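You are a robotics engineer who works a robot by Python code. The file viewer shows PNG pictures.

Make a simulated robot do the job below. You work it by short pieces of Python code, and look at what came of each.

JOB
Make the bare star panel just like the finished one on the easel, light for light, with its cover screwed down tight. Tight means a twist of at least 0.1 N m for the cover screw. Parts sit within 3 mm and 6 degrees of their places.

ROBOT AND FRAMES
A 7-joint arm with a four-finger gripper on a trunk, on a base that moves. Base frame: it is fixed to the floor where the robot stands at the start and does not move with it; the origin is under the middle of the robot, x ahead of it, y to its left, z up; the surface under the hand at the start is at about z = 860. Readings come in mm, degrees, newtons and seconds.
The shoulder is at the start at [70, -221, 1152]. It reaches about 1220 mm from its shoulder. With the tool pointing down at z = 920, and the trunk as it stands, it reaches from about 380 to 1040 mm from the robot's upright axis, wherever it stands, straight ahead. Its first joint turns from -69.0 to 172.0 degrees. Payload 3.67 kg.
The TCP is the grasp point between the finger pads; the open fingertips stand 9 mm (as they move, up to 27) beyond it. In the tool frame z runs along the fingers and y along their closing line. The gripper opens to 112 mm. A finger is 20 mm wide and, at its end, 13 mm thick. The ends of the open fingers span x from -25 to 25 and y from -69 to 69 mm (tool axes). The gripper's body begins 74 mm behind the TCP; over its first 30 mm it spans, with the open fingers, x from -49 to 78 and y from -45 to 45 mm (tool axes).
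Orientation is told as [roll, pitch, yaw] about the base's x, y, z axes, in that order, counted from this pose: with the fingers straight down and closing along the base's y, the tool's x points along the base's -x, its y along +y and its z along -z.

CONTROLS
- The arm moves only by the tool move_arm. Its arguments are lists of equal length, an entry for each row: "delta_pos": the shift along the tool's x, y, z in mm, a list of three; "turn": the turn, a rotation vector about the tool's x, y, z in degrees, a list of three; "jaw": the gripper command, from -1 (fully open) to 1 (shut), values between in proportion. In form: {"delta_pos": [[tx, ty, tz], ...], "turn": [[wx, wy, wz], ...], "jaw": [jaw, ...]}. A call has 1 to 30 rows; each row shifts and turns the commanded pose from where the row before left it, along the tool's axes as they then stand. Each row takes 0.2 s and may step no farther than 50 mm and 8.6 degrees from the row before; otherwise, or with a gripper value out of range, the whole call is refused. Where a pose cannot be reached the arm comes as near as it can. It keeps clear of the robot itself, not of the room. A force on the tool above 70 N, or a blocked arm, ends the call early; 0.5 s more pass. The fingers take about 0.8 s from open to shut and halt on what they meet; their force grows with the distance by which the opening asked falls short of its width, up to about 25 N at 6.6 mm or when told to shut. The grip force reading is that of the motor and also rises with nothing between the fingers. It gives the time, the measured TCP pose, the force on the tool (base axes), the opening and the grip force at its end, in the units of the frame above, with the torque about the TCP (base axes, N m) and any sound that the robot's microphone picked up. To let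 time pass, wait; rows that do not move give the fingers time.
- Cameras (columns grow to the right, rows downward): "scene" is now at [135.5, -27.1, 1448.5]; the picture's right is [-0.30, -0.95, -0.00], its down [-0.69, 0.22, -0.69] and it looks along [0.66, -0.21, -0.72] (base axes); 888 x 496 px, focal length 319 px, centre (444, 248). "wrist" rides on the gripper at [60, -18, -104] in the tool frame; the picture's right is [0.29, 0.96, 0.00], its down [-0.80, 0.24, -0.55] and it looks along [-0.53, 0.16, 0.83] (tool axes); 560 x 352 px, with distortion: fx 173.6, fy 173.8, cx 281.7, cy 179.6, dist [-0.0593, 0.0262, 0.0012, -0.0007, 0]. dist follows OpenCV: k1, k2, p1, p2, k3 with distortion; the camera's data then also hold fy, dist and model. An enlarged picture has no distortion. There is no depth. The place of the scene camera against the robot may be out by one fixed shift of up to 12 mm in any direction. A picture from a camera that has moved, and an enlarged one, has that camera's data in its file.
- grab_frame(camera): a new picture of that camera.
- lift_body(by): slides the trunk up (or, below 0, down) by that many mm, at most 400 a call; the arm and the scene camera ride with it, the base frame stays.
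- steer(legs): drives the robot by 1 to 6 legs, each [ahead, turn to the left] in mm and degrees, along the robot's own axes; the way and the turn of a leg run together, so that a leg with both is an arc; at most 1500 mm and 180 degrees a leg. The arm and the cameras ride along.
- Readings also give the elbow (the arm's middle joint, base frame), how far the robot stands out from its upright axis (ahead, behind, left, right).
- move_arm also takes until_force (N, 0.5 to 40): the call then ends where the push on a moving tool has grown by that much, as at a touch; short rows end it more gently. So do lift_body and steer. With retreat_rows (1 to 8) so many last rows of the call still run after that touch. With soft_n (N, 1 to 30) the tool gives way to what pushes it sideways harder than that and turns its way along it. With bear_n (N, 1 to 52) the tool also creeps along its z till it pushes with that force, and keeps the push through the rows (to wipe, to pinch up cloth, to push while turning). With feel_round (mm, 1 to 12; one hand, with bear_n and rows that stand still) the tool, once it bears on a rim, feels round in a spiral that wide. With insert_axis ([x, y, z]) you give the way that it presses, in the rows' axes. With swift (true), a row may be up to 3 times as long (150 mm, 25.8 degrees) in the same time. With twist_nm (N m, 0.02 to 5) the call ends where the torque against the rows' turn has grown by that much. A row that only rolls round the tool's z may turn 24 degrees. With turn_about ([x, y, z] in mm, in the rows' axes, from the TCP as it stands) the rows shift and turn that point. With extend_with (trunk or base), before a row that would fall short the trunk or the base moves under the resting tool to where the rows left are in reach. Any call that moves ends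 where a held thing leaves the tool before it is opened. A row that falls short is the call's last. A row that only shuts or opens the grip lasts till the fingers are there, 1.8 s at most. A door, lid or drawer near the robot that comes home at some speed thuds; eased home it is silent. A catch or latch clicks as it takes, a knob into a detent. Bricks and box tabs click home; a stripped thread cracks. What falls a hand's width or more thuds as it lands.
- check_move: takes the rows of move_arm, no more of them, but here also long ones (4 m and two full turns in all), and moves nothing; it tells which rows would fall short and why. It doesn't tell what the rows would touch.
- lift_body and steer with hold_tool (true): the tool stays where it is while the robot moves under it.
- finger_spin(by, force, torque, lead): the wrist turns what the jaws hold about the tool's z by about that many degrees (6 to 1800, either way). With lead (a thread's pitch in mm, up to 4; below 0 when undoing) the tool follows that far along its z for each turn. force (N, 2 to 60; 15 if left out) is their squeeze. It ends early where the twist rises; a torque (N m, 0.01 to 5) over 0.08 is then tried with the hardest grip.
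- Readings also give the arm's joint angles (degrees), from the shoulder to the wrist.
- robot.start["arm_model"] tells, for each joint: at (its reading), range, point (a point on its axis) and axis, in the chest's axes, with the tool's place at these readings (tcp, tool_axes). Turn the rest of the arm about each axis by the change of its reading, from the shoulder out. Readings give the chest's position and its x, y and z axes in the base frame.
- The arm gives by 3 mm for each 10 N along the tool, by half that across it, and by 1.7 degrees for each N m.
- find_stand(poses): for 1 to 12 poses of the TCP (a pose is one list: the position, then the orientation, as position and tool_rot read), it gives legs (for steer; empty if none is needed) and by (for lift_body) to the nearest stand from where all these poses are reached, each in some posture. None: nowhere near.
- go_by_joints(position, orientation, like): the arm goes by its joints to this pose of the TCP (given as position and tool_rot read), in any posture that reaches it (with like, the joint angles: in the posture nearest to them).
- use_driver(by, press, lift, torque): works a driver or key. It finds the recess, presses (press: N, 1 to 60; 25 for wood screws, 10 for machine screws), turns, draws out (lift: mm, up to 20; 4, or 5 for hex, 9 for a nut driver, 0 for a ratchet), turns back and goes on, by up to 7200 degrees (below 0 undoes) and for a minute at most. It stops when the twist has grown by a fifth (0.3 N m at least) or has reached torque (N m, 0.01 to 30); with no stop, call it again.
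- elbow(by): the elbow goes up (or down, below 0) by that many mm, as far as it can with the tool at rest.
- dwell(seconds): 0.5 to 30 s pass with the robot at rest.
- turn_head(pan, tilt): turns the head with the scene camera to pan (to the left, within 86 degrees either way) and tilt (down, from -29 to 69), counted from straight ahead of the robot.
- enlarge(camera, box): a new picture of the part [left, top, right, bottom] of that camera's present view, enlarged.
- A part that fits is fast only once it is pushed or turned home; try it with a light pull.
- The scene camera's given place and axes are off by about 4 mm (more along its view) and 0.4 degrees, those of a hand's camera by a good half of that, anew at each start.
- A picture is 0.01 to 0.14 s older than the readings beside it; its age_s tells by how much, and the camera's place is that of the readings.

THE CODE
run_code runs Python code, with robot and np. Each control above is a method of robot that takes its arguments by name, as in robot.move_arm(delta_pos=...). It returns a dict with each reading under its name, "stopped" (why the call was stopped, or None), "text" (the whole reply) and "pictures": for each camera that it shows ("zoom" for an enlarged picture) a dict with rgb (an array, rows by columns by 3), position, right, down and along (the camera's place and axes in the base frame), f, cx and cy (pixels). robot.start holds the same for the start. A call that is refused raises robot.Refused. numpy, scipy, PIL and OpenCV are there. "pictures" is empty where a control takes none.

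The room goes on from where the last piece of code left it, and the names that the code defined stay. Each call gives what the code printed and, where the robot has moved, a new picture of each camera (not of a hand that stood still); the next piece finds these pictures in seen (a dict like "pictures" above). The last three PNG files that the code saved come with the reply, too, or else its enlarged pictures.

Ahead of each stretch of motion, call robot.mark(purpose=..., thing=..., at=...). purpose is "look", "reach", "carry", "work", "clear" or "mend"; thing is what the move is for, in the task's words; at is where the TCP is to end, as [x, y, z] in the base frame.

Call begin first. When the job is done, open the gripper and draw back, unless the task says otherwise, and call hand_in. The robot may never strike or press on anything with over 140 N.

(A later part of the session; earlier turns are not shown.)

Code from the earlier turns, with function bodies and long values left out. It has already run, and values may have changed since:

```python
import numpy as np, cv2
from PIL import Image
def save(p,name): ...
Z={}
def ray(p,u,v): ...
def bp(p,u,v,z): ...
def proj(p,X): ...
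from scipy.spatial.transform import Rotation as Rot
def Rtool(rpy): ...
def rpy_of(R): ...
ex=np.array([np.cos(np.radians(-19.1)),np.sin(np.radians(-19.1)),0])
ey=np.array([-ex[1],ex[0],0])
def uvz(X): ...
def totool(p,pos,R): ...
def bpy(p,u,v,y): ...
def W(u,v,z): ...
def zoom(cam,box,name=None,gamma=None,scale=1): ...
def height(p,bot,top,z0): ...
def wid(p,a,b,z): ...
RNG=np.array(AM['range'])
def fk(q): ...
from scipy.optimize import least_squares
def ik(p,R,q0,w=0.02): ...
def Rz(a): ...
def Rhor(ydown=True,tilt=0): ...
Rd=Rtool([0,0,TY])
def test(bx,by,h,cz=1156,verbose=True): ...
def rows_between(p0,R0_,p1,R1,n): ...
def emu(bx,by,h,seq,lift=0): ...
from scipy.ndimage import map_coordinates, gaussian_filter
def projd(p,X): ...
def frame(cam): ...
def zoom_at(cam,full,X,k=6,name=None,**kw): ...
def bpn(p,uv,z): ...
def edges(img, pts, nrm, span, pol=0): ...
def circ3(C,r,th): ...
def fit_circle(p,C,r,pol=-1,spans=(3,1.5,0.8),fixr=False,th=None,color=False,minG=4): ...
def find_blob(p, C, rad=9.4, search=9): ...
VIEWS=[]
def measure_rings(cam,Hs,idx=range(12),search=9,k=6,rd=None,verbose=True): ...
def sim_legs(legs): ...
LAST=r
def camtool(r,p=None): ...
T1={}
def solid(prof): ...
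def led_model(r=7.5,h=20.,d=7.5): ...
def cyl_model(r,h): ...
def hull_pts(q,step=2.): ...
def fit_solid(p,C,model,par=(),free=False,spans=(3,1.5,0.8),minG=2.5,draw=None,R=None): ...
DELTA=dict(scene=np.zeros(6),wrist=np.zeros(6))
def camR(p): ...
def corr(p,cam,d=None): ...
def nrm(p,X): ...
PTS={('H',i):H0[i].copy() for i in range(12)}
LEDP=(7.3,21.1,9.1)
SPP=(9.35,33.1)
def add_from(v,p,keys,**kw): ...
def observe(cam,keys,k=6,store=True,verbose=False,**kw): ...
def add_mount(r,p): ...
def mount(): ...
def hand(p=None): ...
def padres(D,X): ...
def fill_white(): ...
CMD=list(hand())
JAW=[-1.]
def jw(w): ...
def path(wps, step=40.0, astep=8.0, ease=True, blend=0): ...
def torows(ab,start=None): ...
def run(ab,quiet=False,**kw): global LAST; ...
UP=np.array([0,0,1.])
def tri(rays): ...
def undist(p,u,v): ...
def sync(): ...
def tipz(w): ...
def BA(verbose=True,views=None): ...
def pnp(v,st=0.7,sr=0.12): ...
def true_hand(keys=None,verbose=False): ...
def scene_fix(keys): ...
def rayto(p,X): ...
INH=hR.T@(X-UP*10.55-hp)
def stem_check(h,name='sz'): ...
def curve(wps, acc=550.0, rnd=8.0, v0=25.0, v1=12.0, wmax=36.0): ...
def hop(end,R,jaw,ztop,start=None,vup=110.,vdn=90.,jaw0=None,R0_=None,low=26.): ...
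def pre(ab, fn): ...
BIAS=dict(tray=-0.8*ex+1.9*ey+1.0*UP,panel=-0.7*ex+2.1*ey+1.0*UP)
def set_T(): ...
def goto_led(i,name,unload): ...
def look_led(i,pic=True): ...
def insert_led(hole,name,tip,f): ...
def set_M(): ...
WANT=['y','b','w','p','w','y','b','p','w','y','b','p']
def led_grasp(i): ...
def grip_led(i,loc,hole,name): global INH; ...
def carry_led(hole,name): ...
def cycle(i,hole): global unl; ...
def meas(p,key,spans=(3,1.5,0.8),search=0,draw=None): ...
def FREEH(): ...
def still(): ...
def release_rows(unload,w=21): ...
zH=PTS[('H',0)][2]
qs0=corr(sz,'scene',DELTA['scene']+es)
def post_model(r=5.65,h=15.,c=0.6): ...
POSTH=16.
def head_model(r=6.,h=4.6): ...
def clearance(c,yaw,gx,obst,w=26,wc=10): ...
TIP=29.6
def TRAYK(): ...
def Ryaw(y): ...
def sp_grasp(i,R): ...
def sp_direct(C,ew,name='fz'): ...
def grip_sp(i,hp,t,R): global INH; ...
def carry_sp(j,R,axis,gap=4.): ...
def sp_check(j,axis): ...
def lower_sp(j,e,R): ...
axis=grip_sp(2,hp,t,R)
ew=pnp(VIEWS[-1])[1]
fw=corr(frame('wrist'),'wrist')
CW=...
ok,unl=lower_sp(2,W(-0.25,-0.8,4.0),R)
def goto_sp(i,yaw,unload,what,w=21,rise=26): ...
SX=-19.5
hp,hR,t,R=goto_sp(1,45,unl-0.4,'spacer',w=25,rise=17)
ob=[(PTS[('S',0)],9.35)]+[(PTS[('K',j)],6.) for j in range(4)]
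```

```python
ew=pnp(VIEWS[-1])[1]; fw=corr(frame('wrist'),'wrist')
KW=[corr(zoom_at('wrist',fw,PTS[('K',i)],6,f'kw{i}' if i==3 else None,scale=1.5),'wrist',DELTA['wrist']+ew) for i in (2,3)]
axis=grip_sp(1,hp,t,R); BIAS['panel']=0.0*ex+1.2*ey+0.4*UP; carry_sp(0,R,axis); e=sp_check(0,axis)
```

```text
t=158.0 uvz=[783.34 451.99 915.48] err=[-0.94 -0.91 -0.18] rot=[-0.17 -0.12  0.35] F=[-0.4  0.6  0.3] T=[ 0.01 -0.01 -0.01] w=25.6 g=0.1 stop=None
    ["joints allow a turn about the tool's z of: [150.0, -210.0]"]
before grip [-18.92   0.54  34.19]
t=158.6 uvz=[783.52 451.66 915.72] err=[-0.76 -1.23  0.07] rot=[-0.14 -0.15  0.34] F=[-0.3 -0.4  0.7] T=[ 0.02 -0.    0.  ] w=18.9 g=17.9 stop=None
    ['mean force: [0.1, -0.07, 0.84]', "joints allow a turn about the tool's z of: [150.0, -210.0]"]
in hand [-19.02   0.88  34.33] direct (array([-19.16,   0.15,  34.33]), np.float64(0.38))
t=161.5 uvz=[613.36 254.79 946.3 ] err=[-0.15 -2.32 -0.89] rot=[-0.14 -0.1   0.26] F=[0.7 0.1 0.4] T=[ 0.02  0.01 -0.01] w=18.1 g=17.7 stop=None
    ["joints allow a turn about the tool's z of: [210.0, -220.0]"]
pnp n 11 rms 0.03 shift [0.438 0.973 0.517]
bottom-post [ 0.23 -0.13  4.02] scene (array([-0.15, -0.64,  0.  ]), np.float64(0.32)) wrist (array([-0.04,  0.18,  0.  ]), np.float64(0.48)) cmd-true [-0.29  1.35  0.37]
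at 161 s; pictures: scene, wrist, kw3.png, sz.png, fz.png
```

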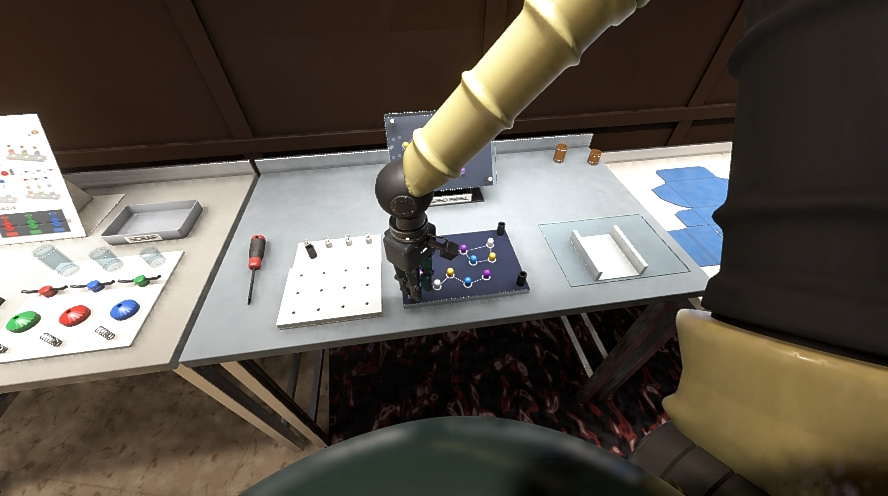

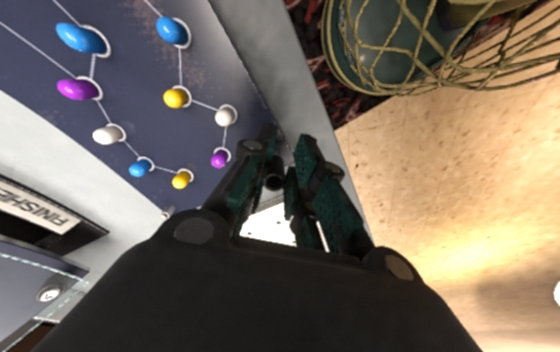

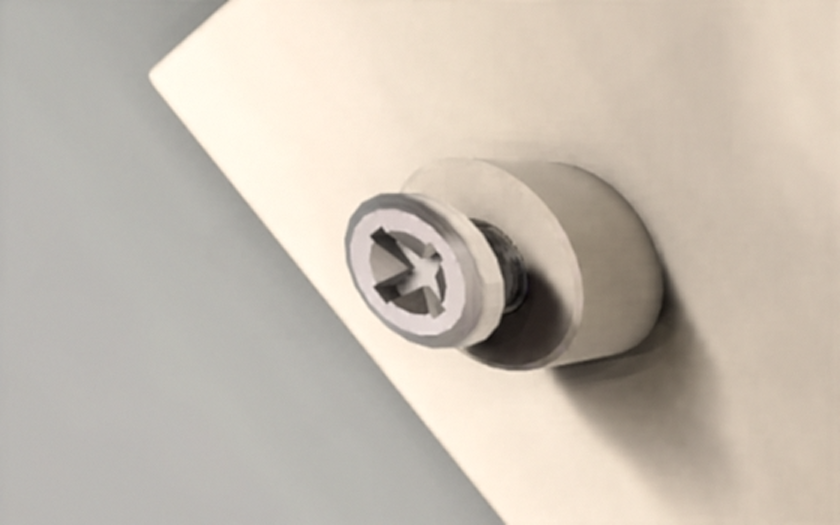

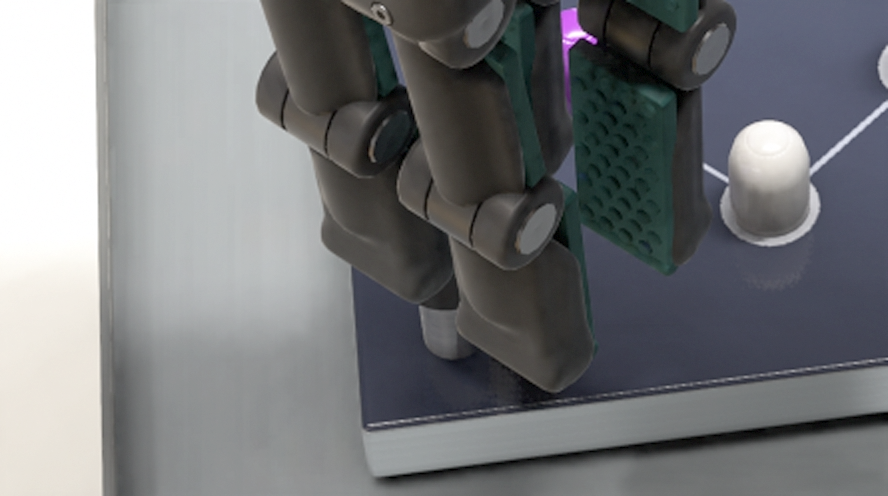

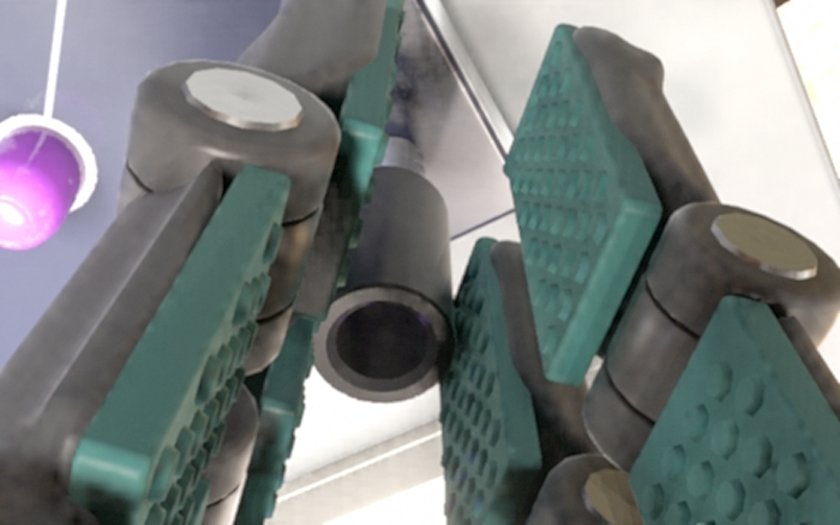

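```python
ok,unl=lower_sp(0,W(0.15,-0.15,4.0),R); assert ok
SX=-17.; BIAS['tray']=0.9*ex+0.6*ey+0.3*UP
hp,hR,t,R=goto_sp(0,30,unl-0.4,'spacer',w=25,rise=17); assert still() and np.linalg.norm((t-hp)[:2])<3
axis=grip_sp(0,hp,t,R); BIAS['panel']=0.0*ex+1.5*ey+0.4*UP; carry_sp(3,R,axis); e=sp_check(3,axis)
```

```text
t=163.6 uvz=[614.83 256.58 927.42] err=[ 1.45 -0.67  0.83] rot=[-0.02 -0.11  0.26] F=[-0.1 -0.1  2.7] T=[ 0.07 -0.04  0.05] w=18.1 g=18.3 stop=None
    ["joints allow a turn about the tool's z of: [210.0, -220.0]"]
pnp n 10 rms 0.032 shift [-0.759 -0.523 -0.536]
bottom-panel [0.53 0.19 0.1 ] cmd-true [-0.69  1.19 -0.3 ]
t=166.9 uvz=[780.41 490.29 929.19] err=[ 0.34 -1.36 -1.38] rot=[-0.08 -0.09  0.2 ] F=[ 0.1  0.6 -1.1] T=[0.01 0.01 0.03] w=24.8 g=0.1 stop=None
    ["joints allow a turn about the tool's z of: [130.0, -220.0]"]
pnp n 7 rms 0.029 shift [0.376 0.12  0.417]
spacer in hand [-15.83   1.45  49.02] cmd-true [-0.72  1.24  0.96] [-0.08 -0.18  0.19]
panel [0.2  0.12] tray [0.07 0.08]
t=168.0 uvz=[777.18 490.55 914.51] err=[-1.52 -1.65 -1.72] rot=[-0.11 -0.15  0.29] F=[-0.3 -0.   0.3] T=[-0.03 -0.05  0.  ] w=24.8 g=0.1 stop=None
    ["joints allow a turn about the tool's z of: [130.0, -220.0]"]
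before grip [-17.69   0.01  34.54]
t=168.6 uvz=[777.3  490.51 914.52] err=[-1.39 -1.68 -1.71] rot=[-0.1  -0.15  0.29] F=[-0.2 -0.3 -0.5] T=[0.02 0.01 0.  ] w=18.7 g=17.7 stop=None
    ['mean force: [0.22, -0.11, 0.14]', "joints allow a turn about the tool's z of: [130.0, -220.0]"]
in hand [-17.57   0.07  34.51] direct (array([-17.69,   0.09,  34.51]), np.float64(0.45))
t=171.6 uvz=[775.99 261.51 945.21] err=[ 0.29 -1.52 -2.16] rot=[-0.09 -0.13  0.2 ] F=[-0.6  0.2  0.6] T=[-0.   -0.02 -0.02] w=18.7 g=18.0 stop=None
    ["joints allow a turn about the tool's z of: [190.0, -220.0]"]
pnp n 15 rms 0.055 shift [-0.905 -0.35   0.862]
bottom-post [-0.51 -0.36  3.16] scene (array([-2.14, -0.29,  0.  ]), np.float64(0.33)) wrist (array([0.02, 0.18, 0.  ]), np.float64(0.4)) cmd-true [0.62 1.87 1.3 ]
at 172 s; pictures: scene, wrist, sz.png, fz.png
```

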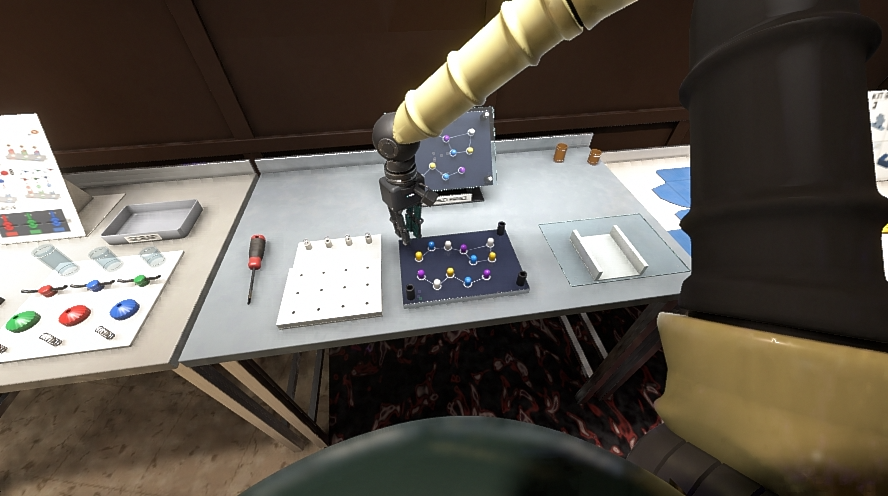

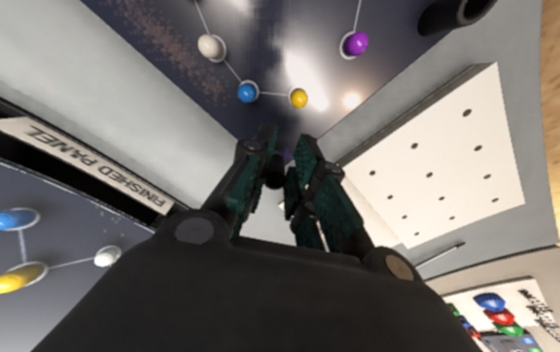

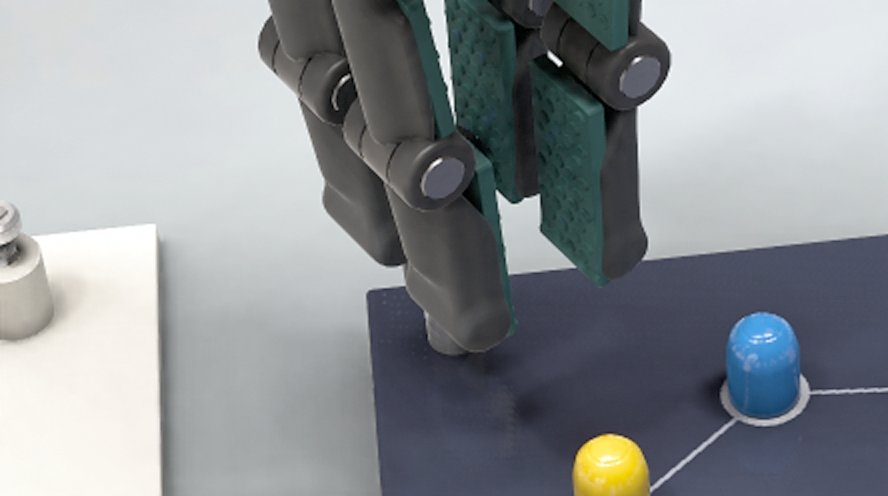

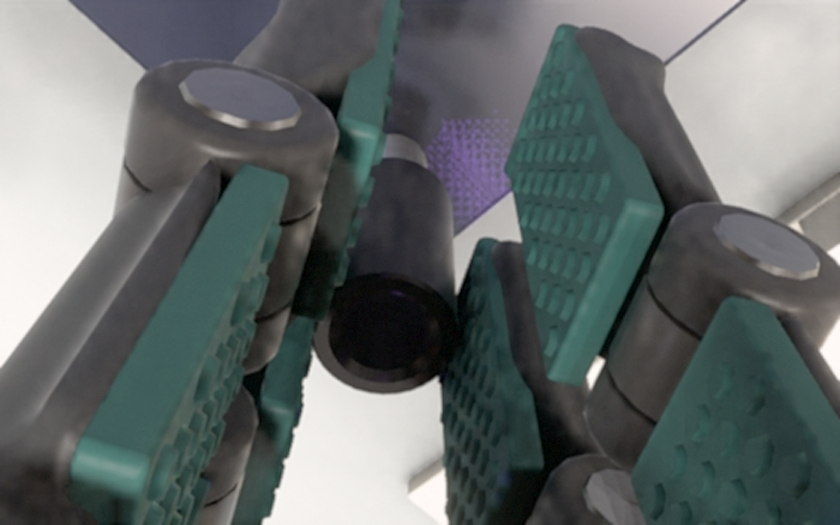

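```python
ok,unl=lower_sp(3,W(-0.5,-0.3,3.16),R); assert ok
es=scene_fix(FREEH()); fs=corr(frame('scene'),'scene'); CS={}
for n,X in dict(FL=W(605,-85,891),FR=W(605,-345,891),BR=W(785,-345,891),BL=W(785,-85,891),F=W(605,-215,880)).items():
    CS[n]=corr(zoom_at('scene',fs,X,12,None),'scene',DELTA['scene']+es)
def st(im): 
    im=im.astype(float); lo,hi=np.percentile(im,[0.5,99.5]); return np.clip((im-lo)/(hi-lo)*255,0,255).astype(np.uint8)
Image.fromarray(np.vstack([np.hstack([st(CS[a]['rgb'][100:400,220:670]),st(CS[b]['rgb'][100:400,220:670])]) for a,b in(('BL','BR'),('FL','FR'))])).save('cc.png')
Image.fromarray(CS['F']['rgb']).save('cf.png')
```

```text
t=173.8 uvz=[776.66 261.13 927.4 ] err=[ 0.53 -2.16 -0.21] rot=[-0.07 -0.23  0.15] F=[-0.5  0.9 -0.7] T=[-0.01 -0.01  0.  ] w=18.7 g=18.4 stop=None
    ["joints allow a turn about the tool's z of: [190.0, -220.0]"]
pnp n 15 rms 0.035 shift [-0.242  0.586 -0.299]
bottom-panel [0.79 0.19 0.17] cmd-true [-0.29  1.57  0.51]
at 174 s; pictures: scene, wrist, cc.png, cf.png
```

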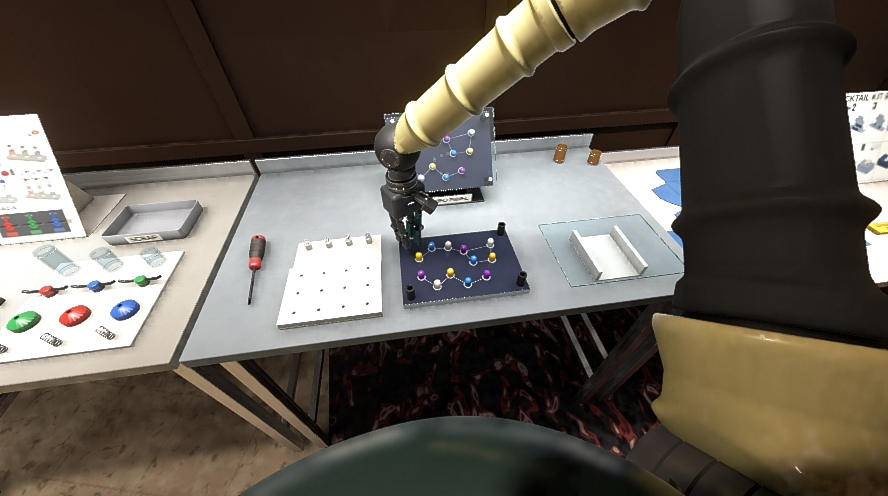

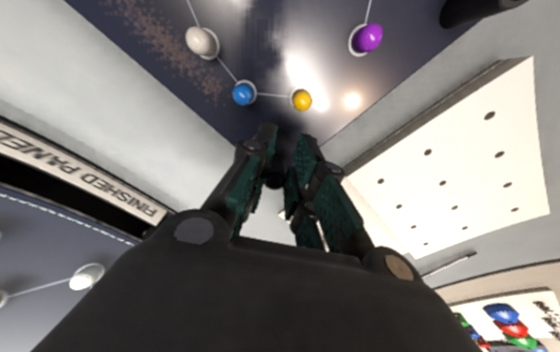

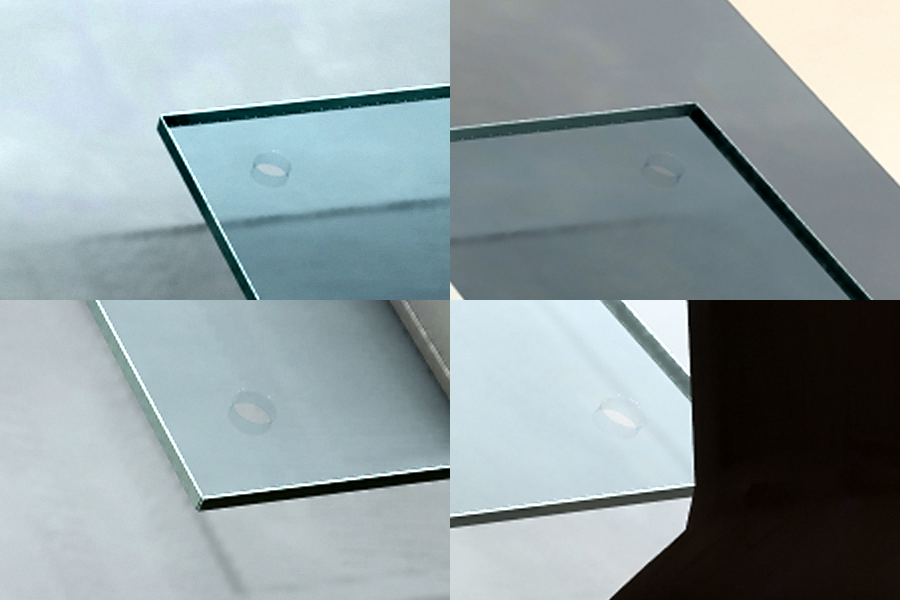

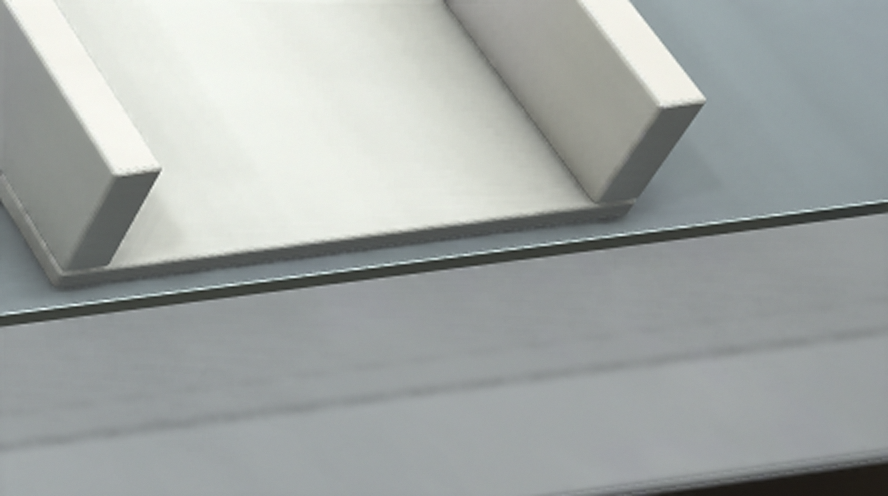

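```python
def w15(u,v): return ((u+.5)/1.5-.5,(v+.5)/1.5-.5)
X,res=tri([ray(CW[0],*w15(510,429)),ray(CS['BL'],379,215)]); print('BL top',uvz(X),res); zc=X[2]
X2,res=tri([ray(CW[0],*w15(449,130)),ray(CS['BL'],491,270)]); print('hole mid',uvz(X2),res)
print('bottom corner',height(CW[0],w15(510,429),w15(526,427),zc))
for n,uv in dict(BL=(379,215),BR=(465,202),FL=(421,298)).items(): print(n,uvz(bp(CS[n],*uv,zc)))
for n,uv in dict(BL=(491,270),BR=(432,270),FL=(472,212),FR=(389,216)).items(): print('hole',n,uvz(bp(CS[n],*uv,zc-2)))
print('FR',uvz(bp(corr(T1[1],'scene'),834,375,zc)))
for z in (zc,zc-3.5):
    f=fit_circle(CW[0],np.r_[X2[:2],z],4.3,pol=0,spans=(.5,.4),color=True,minG=0.5); print('hole fit',uvz(f['C']),f['r'],f['inl'])
q=CS['F']; zT=860.
print('rail',height(q,(108,266),(160,170),864),height(q,(636,199),(705,100),864), 'plate',height(q,(58,288),(62,273),860))
print('cover edge',height(q,(444,259),(441,269),zc))
print('table edge',uvz(bp(q,600,488,zT)),uvz(bp(q,880,450,zT)))
print('rails',uvz(bp(q,115,175,893)),uvz(bp(q,160,170,893)),uvz(bp(q,661,106,893)),uvz(bp(q,705,100,893)))
t1=corr(T1[1],'scene'); print('rail far',uvz(bp(t1,203,155,893)),uvz(bp(t1,438,130,893)))
print('panel',[uvz(bp(qs0,*uv,zH)) for uv in((108,490),(866,393),(717,32),(78,100))], height(qs0,(866,393),(860,417),zH))
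print('easel',uvz(bp(corr(e_,'scene'),0,0,0)) if False else '', [uvz(tri([ray(corr(Z['easel'],'scene'),*a),ray(corr(zoom('scene',[370,103,518,200]),'scene'),*b)])[0]) for a,b in [((675,37),(693,21)),((668,392),(715,420))]])
Image.fromarray(CS['F']['rgb'][:60,:60]).save('cf.png')
```

```text
BL top [791.037 -71.557 896.826] [0.03, 0.03]
hole mid [773.125 -90.13  894.641] [0.14, 0.14]
bottom corner (array([791.026, -71.581, 896.826]), np.float64(-3.899558536831705), np.float64(0.07350685353414887))
BL [791.047 -71.533 896.826]
BR [ 792.822 -352.255  896.826]
FL [590.768 -72.793 896.826]
hole BL [772.936 -90.166 894.826]
hole BR [ 774.622 -334.396  894.826]
hole FL [609.282 -91.312 894.826]
hole FR [ 611.    -335.918  894.826]
FR [ 592.304 -351.835  896.826]
hole fit [773.21  -89.899 896.826] 3.7885193303675724 0.7777777777777778
hole fit [773.311 -90.265 893.326] 4.068824275142364 0.4666666666666667
rail (array([ 621.07 , -162.219,  864.   ]), np.float64(28.702901192247964), np.float64(0.25591810520533465)) (array([ 621.669, -271.819,  864.   ]), np.float64(29.535996078027893), np.float64(0.11854653114385419)) plate (array([ 620.179, -153.027,  860.   ]), np.float64(4.167165564766606), np.float64(0.6440905290429259))
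cover edge (array([ 591.146, -199.735,  896.826]), np.float64(-2.512683348079463), np.float64(0.4830905387203528))
table edge [ 562.05  -229.958  860.   ] [ 562.397 -286.045  860.   ]
rails [ 621.126 -152.945  893.   ] [ 621.04  -161.818  893.   ] [ 621.981 -263.16   893.   ] [ 622.152 -272.258  893.   ]
rail far [ 761.095 -152.678  893.   ] [ 761.237 -271.2    893.   ]
panel [array([609.506, 286.226, 875.906]), array([611.276,   7.87 , 875.906]), array([809.153,   8.3  , 875.906]), array([807.647, 287.814, 875.906])] (array([611.276,   7.87 , 875.906]), np.float64(-14.604291966005121), np.float64(0.5576915895804906))
easel  [array([1035.963,    9.193, 1100.501]), array([921.837,   7.952, 935.059])]
at 174 s; pictures: cf.png
```

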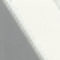

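```python
YAWC=0.35
e1=Rz(YAWC)@ex; e2=Rz(YAWC)@ey
COV=W(691.9,-212.7,894.8); PANC=np.mean([PTS[('P',i)] for i in range(4)],0); PANC[2]=zH+33.1+2; print(uvz(PANC))
DEPTH=27.; VOFF=-5.6
def Rh(ydown,tilt=0): return Rz(YAWC)@Rhor(ydown,tilt)
def cov_hand(C,R,back=0.): return C+e1*(-100+DEPTH-back)+e2*VOFF-R[:,2]*TIP
def emu2(seq,lift):
    p,R=CMD[0].copy(),CMD[1].copy();DP=[];TR=[]
    for (pw,Rw,n) in seq:
        pl=pw-UP*lift; a,b=rows_between(p,R,pl,Rw,n);DP+=a;TR+=b;p,R=pl,Rw
    return robot.check_move(delta_pos=DP,turn=TR,jaw=[0.8]*len(DP))['text']
for yd in (True,False):
  for lift in (160,200,235):
    R=Rh(yd); seq=[(cov_hand(COV,R,45)+UP*60,R,10),(cov_hand(COV,R,40),R,1),(cov_hand(COV,R),R,1),(cov_hand(COV,R)+UP*45,R,1),(cov_hand(PANC,R)+UP*30,R,5),(cov_hand(PANC,R),R,1),(cov_hand(PANC,R,40),R,1),(cov_hand(PANC,R,40)+UP*80,R,1),(W(838,363,980),Rd,8)]
    print(yd,lift,emu2(seq,lift))
print(LAST['joint angles'])
```

```text
[709.741 147.688 911.006]
True 160 would fall short: row 5, 6, 7, 8, 9, 10, 11, 12, 13, 14, 15, 16, 17, 18, 19, 20, 21, 22, 23 (row 5: joint 4 at its end (1 is at the shoulder); short by 50.0 mm and 9.0 degrees; another posture of the arm reaches the last pose; with extend_with the robot looks for a place from which the rows are in reach)
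True 200 would fall short: row 5, 6, 7, 8, 9, 10, 11, 12, 13, 14, 15, 16, 17, 18, 19, 20, 21, 22 (row 5: joint 4 at its end (1 is at the shoulder); short by 44.0 mm and 8.0 degrees; another posture of the arm reaches the last pose; with extend_with the robot looks for a place from which the rows are in reach)
True 235 would fall short: row 5, 6, 7, 8, 9, 10, 11, 12, 13, 14, 15, 16, 17, 18, 19, 20, 21, 22 (row 5: joint 4 at its end (1 is at the shoulder); short by 36.0 mm and 6.0 degrees; another posture of the arm reaches the last pose; with extend_with the robot looks for a place from which the rows are in reach)
False 160 would fall short: row 21, 22, 23, 24, 25, 26, 27, 28, 29 (row 21: joint 4 at its end (1 is at the shoulder); short by 12.0 mm and 0.0 degrees; another posture of the arm reaches the last pose; with extend_with the robot looks for a place from which the rows are in reach)
False 200 would fall short: row 24, 25, 26, 27, 28, 29 (row 24: joint 1, 2, 4 at its end (1 is at the shoulder); short by 27.0 mm and 8.0 degrees; another posture of the arm reaches the last pose; with extend_with the robot looks for a place from which the rows are in reach)
False 235 would fall short: row 24, 25, 26, 27, 28, 29 (row 24: joint 1, 2 at its end (1 is at the shoulder); short by 19.0 mm and 6.0 degrees; another posture of the arm reaches the last pose; with extend_with the robot looks for a place from which the rows are in reach)
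[131.6, 22.0, 34.2, 112.1, -58.4, -47.6, 36.6]
at 174 s; pictures: scene, wrist
```

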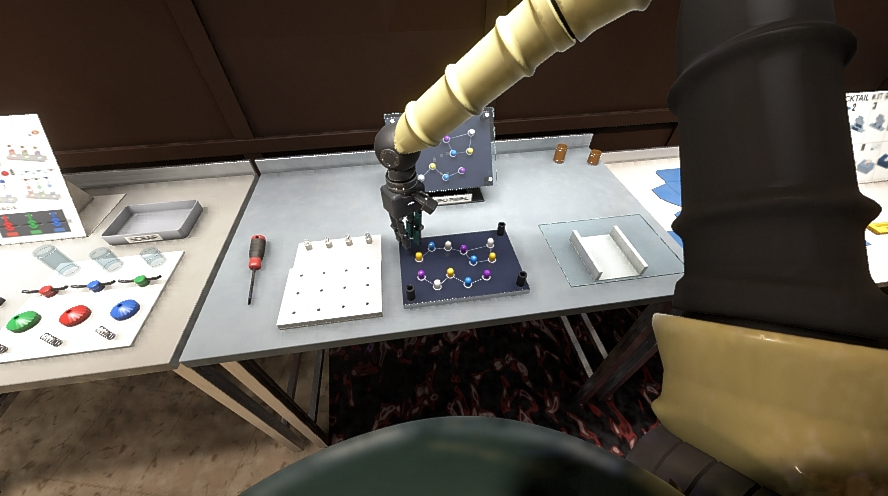

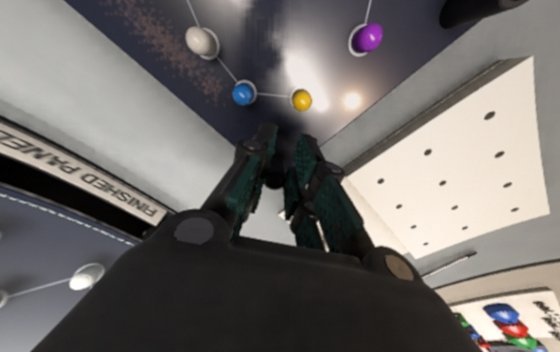

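```python
robot.mark(purpose='clear',thing='spacer',at=[float(x) for x in CMD[0]+UP*230])
r=run([(CMD[0].copy(),CMD[1],jw(28))])
r=robot.lift_body(by=230); LAST=r; print(r['text'])
CMD[0]=CMD[0]+UP*230
hp,hR,ew=true_hand(FREEH()+TRAYK(),verbose=True); print('cmd-true',uvz(CMD[0]-hp))
v,dev=observe('scene',FREEH()+TRAYK(),store=True); print({k:uvz(d)[:2].round(2) for k,d in dev.items()}); print(v['position'])
fs=corr(frame('scene'),'scene'); s2=zoom_at('scene',fs,W(705,148,890),6,'s2',gamma=0.7)
```

```text
t=174.5 uvz=[776.98 260.85 927.11] err=[ 0.85 -2.44 -0.49] rot=[-0.05 -0.23  0.14] F=[-0.3 -0.1  0.1] T=[ 0.03  0.02 -0.01] w=28.0 g=0.0 stop=None
    ['mean force: [0.1, -0.16, 0.25]', "joints allow a turn about the tool's z of: [190.0, -220.0]"]
time_s: 177.8
position: [820.0, -5.5, 1155.9]
tool_rot: [-0.1, -0.1, 11.2]
wrist_force: [-0.2, 1.1, -0.9]
torque: [0.01, -0.03, 0.02]
gripper_width: 28.0
grasp_force: 0.1
joint angles: [131.7, 22.2, 34.5, 112.1, -58.4, -47.9, 36.6]
elbow: [547.9, -259.8, 1682.5]
trunk travel left (down, up): [-830.0, 10.0]
robot x, y, heading: [171.9, 217.0, -10.1]
stands out: [745.0, 280.0, 300.0, 490.0]
chest position: [171.2, 216.4, 1382.7]
chest axes: [[0.9841, -0.1778, -0.0003], [0.1778, 0.9841, 0.0006], [0.0002, -0.0006, 1.0]]
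head pan, tilt: [-17.5, 46.3]
pnp n 18 rms 0.07 shift [0.132 0.022 0.336]
cmd-true [-0.794  1.29   1.035]
{('G', 10): array([-0.11,  0.07]), ('G', 8): array([-0.07,  0.07]), ('G', 11): array([-0.08,  0.09]), ('G', 9): array([-0.08,  0.07]), ('G', 7): array([-0.04,  0.1 ]), ('G', 6): array([-0.07,  0.11]), ('G', 5): array([-0.05,  0.07]), ('G', 0): array([-0.05,  0.09]), ('G', 3): array([-0.09,  0.07]), ('G', 4): array([-0.06,  0.12]), ('G', 2): array([-0.07,  0.1 ]), ('G', 1): array([-0.12,  0.09]), ('T', 0): array([-0.19, -0.07]), ('T', 1): array([-0.16, -0.04]), ('T', 2): array([-0.15,  0.  ]), ('T', 3): array([-0.15, -0.05]), ('T', 4): array([-0.2 , -0.05]), ('T', 5): array([-0.21,  0.  ]), ('T', 6): array([-0.15,  0.02]), ('T', 7): array([-0.18, -0.  ]), ('T', 8): array([-0.11,  0.02]), ('T', 9): array([-0.13,  0.06]), ('T', 10): array([-0.12,  0.02]), ('T', 11): array([-0.09,  0.04])}
[ 298.5  165.7 1675.1]
at 178 s; pictures: scene, wrist, s2.png
```

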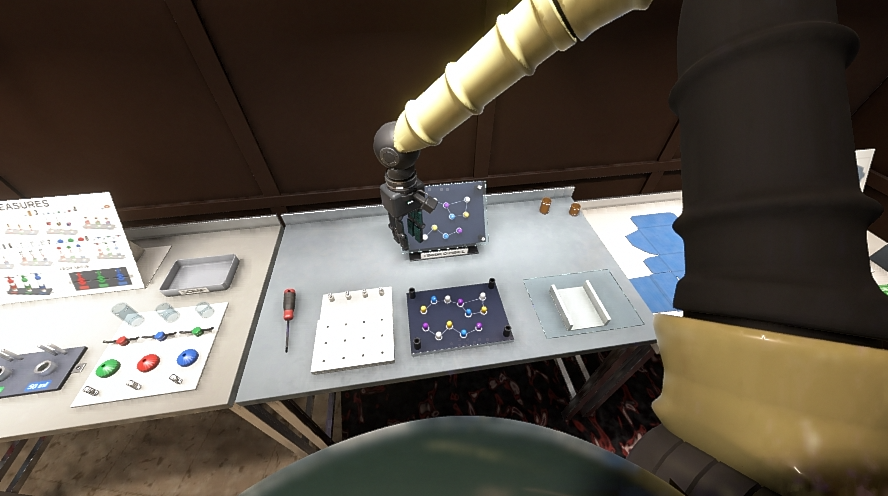

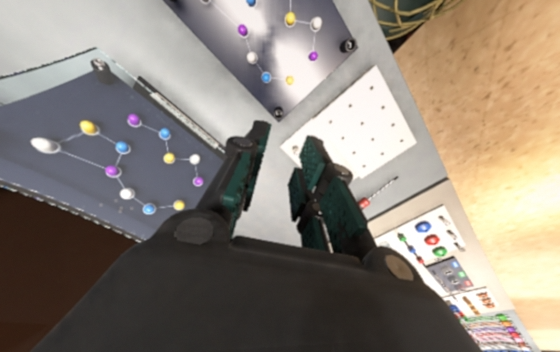

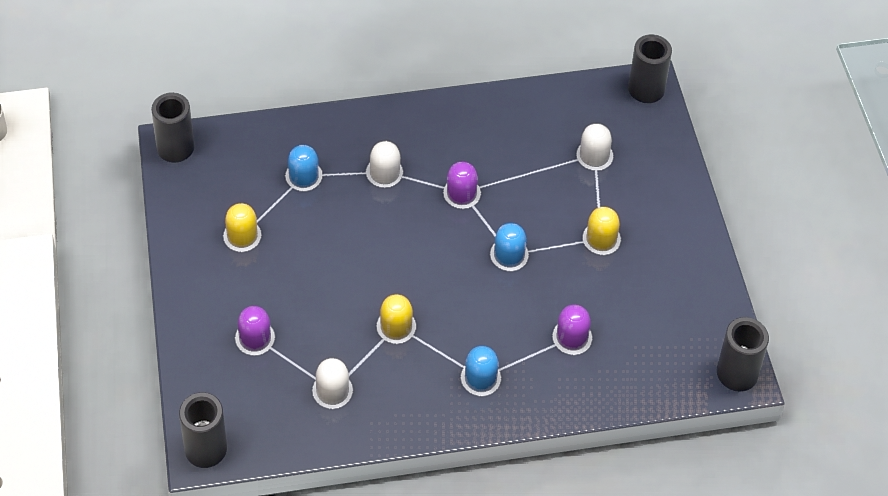

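```python
es=scene_fix(FREEH())
for i in range(12):
    C=PTS[('M',i)]; q=corr(zoom_at('scene',fs,C,8),'scene',DELTA['scene']+es); f=fit_solid(q,C,led_model,LEDP,spans=(1.2,.8,.5)); print(i,WANT[i],uvz(f['C']-C)[:2].round(2),round(f['inl'],2),end=' | ')
print()
for j in range(4):
    C=PTS[('P',j)]-UP*POSTH+UP*16.55; q=corr(zoom_at('scene',fs,C,8),'scene',DELTA['scene']+es); f=fit_solid(q,C,cyl_model,SPP,spans=(1.5,.8,.5),minG=1.2); print('spacer',j,uvz(f['C']-C)[:2].round(2),round(f['inl'],2)); PTS[('Q',j)]=f['C']
def ridge(img,pts,nrm,span):
    s=np.arange(-span,span+.01,0.25); P_=pts[:,None,:]+s[None,:,None]*nrm[:,None,:]; t=np.stack([-nrm[:,1],nrm[:,0]],1)
    v=sum(map_coordinates(img,[P_[...,1]+k*t[:,1:],P_[...,0]+k*t[:,:1]],order=1,mode='nearest') for k in range(-5,6))/11
    g=gaussian_filter(v,(0,3))-gaussian_filter(v,(0,8)); i=np.clip(g.argmax(1),1,len(s)-2); a=np.arange(len(i))
    H,Wd=img.shape; ok=(i>3)&(i<len(s)-4)&(pts[:,0]>12)&(pts[:,0]<Wd-12)&(pts[:,1]>12)&(pts[:,1]<H-12)
    return pts+s[i][:,None]*nrm,np.where(ok,g[a,i],0)
LC=np.array([[-1,1],[-1,-1],[1,-1],[1,1]],float)*[100.15,140.3]  # FL FR BR BL
def cov_pts(C,Rc,loc,dz=2.): return C+np.c_[loc,np.full(len(loc),dz)]@Rc.T
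def cover_views(C,Rc,es):
    fs=corr(frame('scene'),'scene'); return [corr(zoom_at('scene',fs,X,6),'scene',DELTA['scene']+es) for X in [C]+list(cov_pts(C,Rc,LC*0.6))]
def fit_cover(views,C,Rc,mode='xy',spans=(3,1.5),draw=None,size=False):
    # bright top edges of the cover; free: x,y,yaw (+ z,tilts if mode is full)
    C=C.copy();Rc=Rc.copy(); L_=LC.copy()
    for sp_ in spans:
        ob=[]
        for q in views:
            img=q['rgb'].astype(float).mean(2); sc=q['f']/((C-q['position'])@q['along'])
            for k in range(4):
                t=np.linspace(.03,.97,40)[:,None]; loc=L_[k]*(1-t)+L_[(k+1)%4]*t; X=cov_pts(C,Rc,loc)
                front=((X-q['position'])@q['along'])>30
                if front.sum()<2: continue
                a=proj(q,X[front]); d=a[-1]-a[0]; n=np.tile(np.array([d[1],-d[0]])/np.linalg.norm(d),(len(a),1))
                e,g=ridge(img,a,n,max(5,min(30,sp_*sc))); ok=g>2.0
                if ok.sum()>2: ob.append((q,k,e[ok],sc))
        def pose(x):
            rv=np.radians([x[4],x[5],x[2]]) if mode=='full' else np.radians([0,0,x[2]])
            return C+[x[0],x[1],x[3] if mode=='full' else 0],Rot.from_rotvec(rv).as_matrix()@Rc
        def f(x):
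            Cc,Rr=pose(x); cs=cov_pts(Cc,Rr,L_+(np.sign(L_)*x[6:8] if size else 0)); out=[]
            for q,k,e,sc in ob:
                A,B=cs[k]-q['position'],cs[(k+1)%4]-q['position']; n=np.cross(A,B); n/=np.linalg.norm(n)
                d=np.outer((e[:,0]-q['cx'])/q['f'],q['right'])+np.outer((e[:,1]-q['cy'])/q['f'],q['down'])+q['along']
                out.append(d@n*q['f']/sc)
            return np.r_[np.concatenate(out),x*1e-3]
        s=least_squares(f,np.zeros(8),loss='cauchy',f_scale=0.15); C,Rc=pose(s.x)
        if size: L_=L_+np.sign(L_)*s.x[6:8]
    res=np.abs(s.fun[:-8]); ks=np.concatenate([[k]*len(e) for q,k,e,sc in ob])
    if draw is not None:
        q=views[0]
        for qq,k,e,sc in ob:
            if qq is q:
                for a in e: cv2.circle(draw,(int(round(a[0])),int(round(a[1]))),1,(255,0,0),-1)
    return C,Rc,dict(n=[int(((ks==k)&(res<0.3)).sum()) for k in range(4)],tot=len(res),rms=float(np.sqrt(np.mean(res[res<0.3]**2))),half=L_[3])
RC0=np.stack([e1,e2,UP],1)
cv_=cover_views(COV,RC0,es); d=cv_[0]['rgb'].copy(); C,Rc,info=fit_cover(cv_,COV,RC0,draw=d,size=True); print(uvz(C),np.degrees(Rot.from_matrix(Rc@RC0.T).as_rotvec()),info)
Image.fromarray(d).save('d.png')
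R=Rh(False); A=cov_hand(COV,R,DEPTH+22)
ab=curve([(A+UP*70-e1*5,R,jw(14),220),(A,R,jw(14),110)],rnd=20); print(len(ab))
print(robot.check_move(**torows(ab))['text'])
for p,Rr,j in ab: print(uvz(p).round(0),'tip',uvz(p+Rr@[0,0,30]).round(0),'cam',uvz(p+Rr@[75,-18,-104]).round(0),'wrist',uvz(p+Rr@[0,0,-221]).round(0))
```

```text
0 y [ 0.17 -0.09] 0.72 | 1 b [-0.21 -0.02] 0.96 | 2 w [-0.02 -0.39] 0.78 | 3 p [0.02 0.15] 0.86 | 4 w [0.09 0.14] 0.66 | 5 y [ 0.04 -0.04] 0.76 | 6 b [-0.11 -0.04] 0.91 | 7 p [-0.08 -0.09] 0.89 | 8 w [-0.1  -0.07] 0.71 | 9 y [-0.05  0.02] 0.93 | 10 b [-0.1  -0.06] 0.88 | 11 p [ 0.15 -0.1 ] 0.75 | 
spacer 0 [ 0.3  -0.29] 0.73
spacer 1 [ 0.53 -0.53] 0.8
spacer 2 [0.48 0.03] 0.61
spacer 3 [ 0.81 -0.17] 0.63
[ 692.085 -212.816  894.8  ] [ 0.     0.    -0.011] {'n': [95, 142, 125, 136], 'tot': 498, 'rms': 0.03398790314883491, 'half': array([100.203, 140.365])}
25
would fall short: row 18, 19 (row 18: joint 2, 5 at its end (1 is at the shoulder); short by 9.0 mm and 3.0 degrees; another posture of the arm reaches the last pose; with extend_with the robot looks for a place from which the rows are in reach)
[ 772.  255. 1154.] tip [ 772.  255. 1124.] cam [ 713.  200. 1256.] wrist [ 768.  248. 1375.]
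[ 762.  234. 1146.] tip [ 763.  237. 1116.] cam [ 695.  178. 1241.] wrist [ 749.  214. 1366.]
[ 750.  210. 1136.] tip [ 753.  215. 1107.] cam [ 674.  152. 1224.] wrist [ 724.  174. 1353.]
[ 737.  186. 1127.] tip [ 743.  193. 1098.] cam [ 653.  127. 1206.] wrist [ 699.  135. 1338.]
[ 725.  161. 1117.] tip [ 732.  170. 1089.] cam [ 633.  104. 1187.] wrist [ 672.   97. 1322.]
[ 713.  137. 1107.] tip [ 722.  147. 1080.] cam [ 614.   82. 1169.] wrist [ 646.   62. 1304.]
[ 701.  113. 1097.] tip [ 712.  124. 1072.] cam [ 594.   61. 1150.] wrist [ 618.   28. 1284.]
[ 689.   88. 1088.] tip [ 702.  101. 1064.] cam [ 576.   41. 1131.] wrist [ 591.   -4. 1263.]
[ 677.   64. 1078.] tip [ 692.   77. 1056.] cam [ 559.   23. 1113.] wrist [ 563.  -33. 1241.]
[ 664.   39. 1068.] tip [ 682.   53. 1048.] cam [ 542.    6. 1094.] wrist [ 536.  -60. 1218.]
[ 652.   15. 1058.] tip [ 672.   29. 1040.] cam [ 527.  -10. 1077.] wrist [ 509.  -85. 1194.]
[ 640.   -9. 1049.] tip [ 661.    4. 1032.] cam [ 512.  -26. 1059.] wrist [ 483. -108. 1169.]
[ 628.  -34. 1039.] tip [ 651.  -21. 1025.] cam [ 499.  -40. 1043.] wrist [ 458. -128. 1144.]
[ 616.  -58. 1029.] tip [ 640.  -46. 1017.] cam [ 486.  -55. 1027.] wrist [ 434. -147. 1119.]
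[ 604.  -82. 1020.] tip [ 630.  -71. 1009.] cam [ 475.  -68. 1012.] wrist [ 412. -163. 1094.]
[ 592. -107. 1010.] tip [ 619.  -97. 1002.] cam [465. -82. 998.] wrist [ 390. -177. 1069.]
[ 579. -131. 1000.] tip [ 608. -123.  994.] cam [456. -95. 985.] wrist [ 371. -189. 1045.]
[ 567. -155.  990.] tip [ 596. -149.  986.] cam [ 448. -108.  973.] wrist [ 353. -199. 1022.]
[ 555. -180.  981.] tip [ 585. -176.  978.] cam [ 441. -122.  962.] wrist [ 337. -208.  999.]
[ 544. -203.  971.] tip [ 574. -201.  970.] cam [ 435. -135.  953.] wrist [ 323. -216.  979.]
[ 538. -214.  959.] tip [ 568. -214.  959.] cam [ 434. -140.  941.] wrist [ 317. -216.  959.]
[ 537. -218.  943.] tip [ 567. -218.  943.] cam [ 433. -144.  925.] wrist [ 316. -220.  943.]
[ 538. -219.  923.] tip [ 568. -219.  923.] cam [ 434. -145.  905.] wrist [ 317. -221.  923.]
[ 540. -219.  903.] tip [ 570. -219.  903.] cam [ 435. -145.  885.] wrist [ 319. -221.  903.]
[ 540. -219.  895.] tip [ 570. -219.  895.] cam [ 436. -145.  877.] wrist [ 319. -221.  895.]
at 178 s; pictures: scene, wrist, d.png
```

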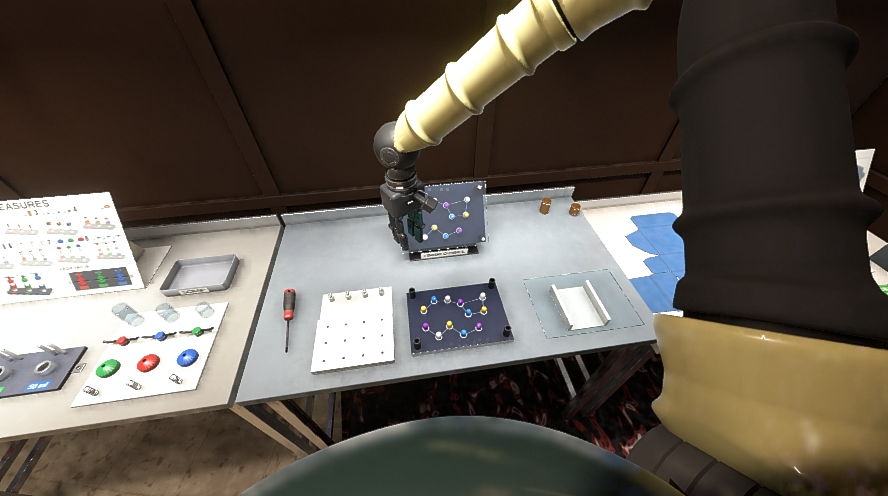

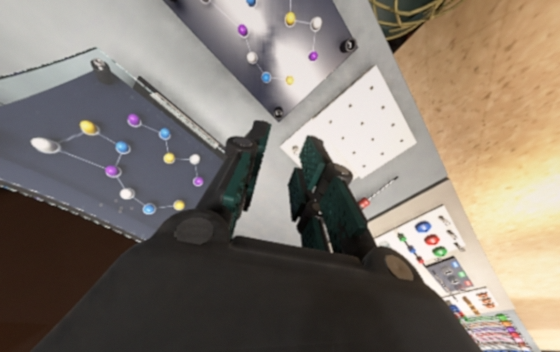

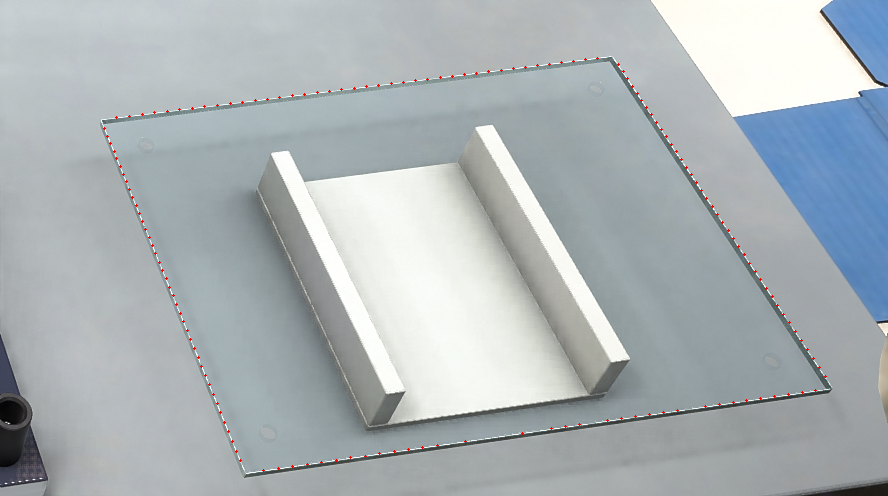

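```python
COV=C.copy(); LC=LC/np.abs(LC)*info['half']
CH=np.array(LAST['chest position']); CHR=np.array(LAST['chest axes']).T
def tochest(p,R): return CHR.T@(p-CH-UP*4),CHR.T@R
def toworld(p): return CHR@p+CH+UP*4
qnow=np.array(LAST['joint angles']); print(uvz(toworld(fk(qnow)[0])),uvz(hp))
rng=np.random.default_rng(0)
def family(p,R,n=60):
    pl,Rl=tochest(p,R); out=[]
    for k in range(n):
        q,e=ik(pl,Rl,rng.uniform(RNG[:,0],RNG[:,1]),w=0.003)
        if e<0.5: out.append(q)
    return sorted(out,key=lambda q:(q[5]>0,q[1]))
for yd in (False,True):
  for nm,Cc in(('pick',COV),('place',PANC)):
    R=Rh(yd); print(nm,yd); fam=family(cov_hand(Cc,R),R,40)
    for q in fam[::max(1,len(fam)//10)]: print('  ',q.round(0),'elbow',uvz(toworld(fk(q)[2][3])).round(0),'margin',np.minimum(q-RNG[:,0],RNG[:,1]-q).min().round(0))
```

```text
[ 778.088  263.218 1156.972] [ 776.922  261.997 1156.573]
pick False
   [  48.  -15.  -55.  117. -127. -114.  -13.] elbow [ 541.  209. 1026.] margin 1.0
   [ -37.    5. -146.  117.  -58.  -19.   -9.] elbow [-81. -56. 953.] margin 1.0
   [  61.   84.   41.  117.  108.  -87. -122.] elbow [ 331. -446. 1318.] margin 27.0
   [  31.   85.   73.  117.  106.  -83. -123.] elbow [ 303. -452. 1312.] margin 27.0
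   [  14.   86.   91.  117.  105.  -82. -124.] elbow [ 292. -454. 1309.] margin 27.0
   [ 126.  106.  -11.  117.   97.  -66. -127.] elbow [ 172. -455. 1266.] margin 27.0
   [ 129.  146.   16.  117.   67.  -23. -119.] elbow [ -67. -291. 1089.] margin 1.0
   [ 48. -15. -55. 117.  53. 114. 167.] elbow [ 541.  209. 1026.] margin 1.0
   [-37.  83. 146. 117. -78.  76.  55.] elbow [ 244. -459. 1294.] margin 1.0
   [ -6.  85. 112. 117. -76.  80.  56.] elbow [ 279. -456. 1305.] margin 27.0
   [ -5.  85. 111. 117. -76.  80.  56.] elbow [ 280. -456. 1305.] margin 27.0
   [  7.  86.  99. 117. -75.  81.  56.] elbow [ 288. -455. 1308.] margin 27.0
   [123. 124.   4. 117. -93.  47.  52.] elbow [  41. -409. 1194.] margin 23.0
   [ 127.  140.   13.  117. -106.   29.   57.] elbow [ -46. -327. 1117.] margin 7.0
place False
   [  58.   44.   49.  126.  129. -114. -151.] elbow [ 562. -237. 1153.] margin 1.0
   [  58.   44.   49.  126.  129. -114. -151.] elbow [ 562. -237. 1153.] margin 1.0
   [  58.   44.   49.  126.  129. -114. -151.] elbow [ 562. -237. 1153.] margin 1.0
   [  58.   44.   49.  126.  129. -114. -151.] elbow [ 562. -237. 1153.] margin 1.0
   [   1.   50.  116.  126.  109.  -78. -171.] elbow [ 274. -315. 1022.] margin 1.0
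   [  45.   50.   64.  126.  122. -105. -158.] elbow [ 495. -281. 1118.] margin 10.0
   [  21.   53.   93.  126.  114.  -90. -166.] elbow [ 377. -316. 1063.] margin 6.0
   [  25.   53.   88.  126.  115.  -93. -164.] elbow [ 397. -313. 1072.] margin 8.0
   [ 58.  44.  49. 127. -51. 114.  29.] elbow [ 562. -237. 1153.] margin 1.0
   [ 58.  44.  49. 127. -51. 114.  29.] elbow [ 562. -237. 1153.] margin 1.0
   [ 58.  44.  49. 127. -51. 114.  29.] elbow [ 562. -237. 1153.] margin 1.0
   [ 58.  44.  49. 127. -51. 114.  29.] elbow [ 562. -237. 1153.] margin 1.0
   [ 42.  51.  69. 127. -59. 103.  21.] elbow [ 476. -290. 1108.] margin 12.0
   [ 41.  51.  69. 127. -60. 102.  21.] elbow [ 473. -291. 1107.] margin 13.0
   [ 28.  53.  85. 127. -64.  94.  16.] elbow [ 410. -311. 1078.] margin 17.0
   [169. 136. -49. 127. -75.  68.   6.] elbow [ 196. -295.  994.] margin 1.0
pick True
   [  48.  -15.  -55.  117. -127. -114.  167.] elbow [ 541.  209. 1026.] margin 1.0
   [-37.  83. 146. 117. 102. -76.  55.] elbow [ 244. -459. 1294.] margin 1.0
   [-18.  85. 125. 117. 104. -79.  56.] elbow [ 269. -457. 1302.] margin 22.0
   [ 11.  86.  94. 117. 105. -82.  56.] elbow [ 290. -454. 1308.] margin 27.0
   [123. 122.   3. 117.  89. -49.  52.] elbow [  55. -416. 1203.] margin 25.0
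   [ 48. -15. -55. 117.  53. 114. -13.] elbow [ 541.  209. 1026.] margin 1.0
   [  87.   56.   -4.  117.  -53.  114. -108.] elbow [ 544. -330. 1329.] margin 1.0
   [  74.   81.   25.  117.  -70.   90. -121.] elbow [ 358. -439. 1324.] margin 25.0
   [  32.   85.   72.  117.  -74.   83. -123.] elbow [ 304. -452. 1312.] margin 27.0
   [ 144.   97.  -35.  117.  -78.   76. -125.] elbow [ 246. -459. 1295.] margin 26.0
place True
   [  48.   49.   61.  126.  123. -107.   24.] elbow [ 510. -273. 1125.] margin 8.0
   [ -0.  49. 118. 126. 108. -77.   9.] elbow [ 266. -313. 1019.] margin 18.0
   [  45.   50.   65.  126.  122. -105.   22.] elbow [ 490. -283. 1115.] margin 10.0
   [ 12.  52. 103. 126. 112. -85.  12.] elbow [ 333. -319. 1045.] margin 18.0
   [ 16.  53.  98. 126. 113. -88.  13.] elbow [ 354. -319. 1054.] margin 18.0
   [ 24.  53.  89. 126. 115. -92.  15.] elbow [ 391. -314. 1069.] margin 18.0
   [157. 146. -34. 127. 101. -53.   2.] elbow [  95. -240.  963.] margin 1.0
   [157. 146. -34. 127. 101. -53.   2.] elbow [  95. -240.  963.] margin 1.0
   [157. 146. -34. 127. 101. -53.   2.] elbow [  95. -240.  963.] margin 1.0
   [  58.   44.   49.  127.  -51.  114. -151.] elbow [ 562. -237. 1153.] margin 1.0
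   [  58.   44.   49.  127.  -51.  114. -151.] elbow [ 562. -237. 1153.] margin 1.0
   [  58.   44.   49.  127.  -51.  114. -151.] elbow [ 562. -237. 1153.] margin 1.0
   [  54.   46.   53.  127.  -53.  111. -153.] elbow [ 542. -252. 1142.] margin 4.0
   [  50.   48.   58.  127.  -56.  108. -155.] elbow [ 520. -267. 1130.] margin 7.0
   [  -1.   49.  118.  127.  -72.   76. -171.] elbow [ 264. -313. 1018.] margin 1.0
   [   3.   50.  113.  127.  -71.   79. -170.] elbow [ 286. -317. 1026.] margin 2.0
   [  43.   50.   67.  127.  -59.  104. -159.] elbow [ 482. -287. 1112.] margin 11.0
   [   6.   51.  110.  127.  -70.   81. -169.] elbow [ 303. -318. 1033.] margin 3.0
   [  36.   52.   75.  127.  -61.  100. -161.] elbow [ 451. -299. 1096.] margin 11.0
at 178 s; pictures: none, as the robot has not moved
```

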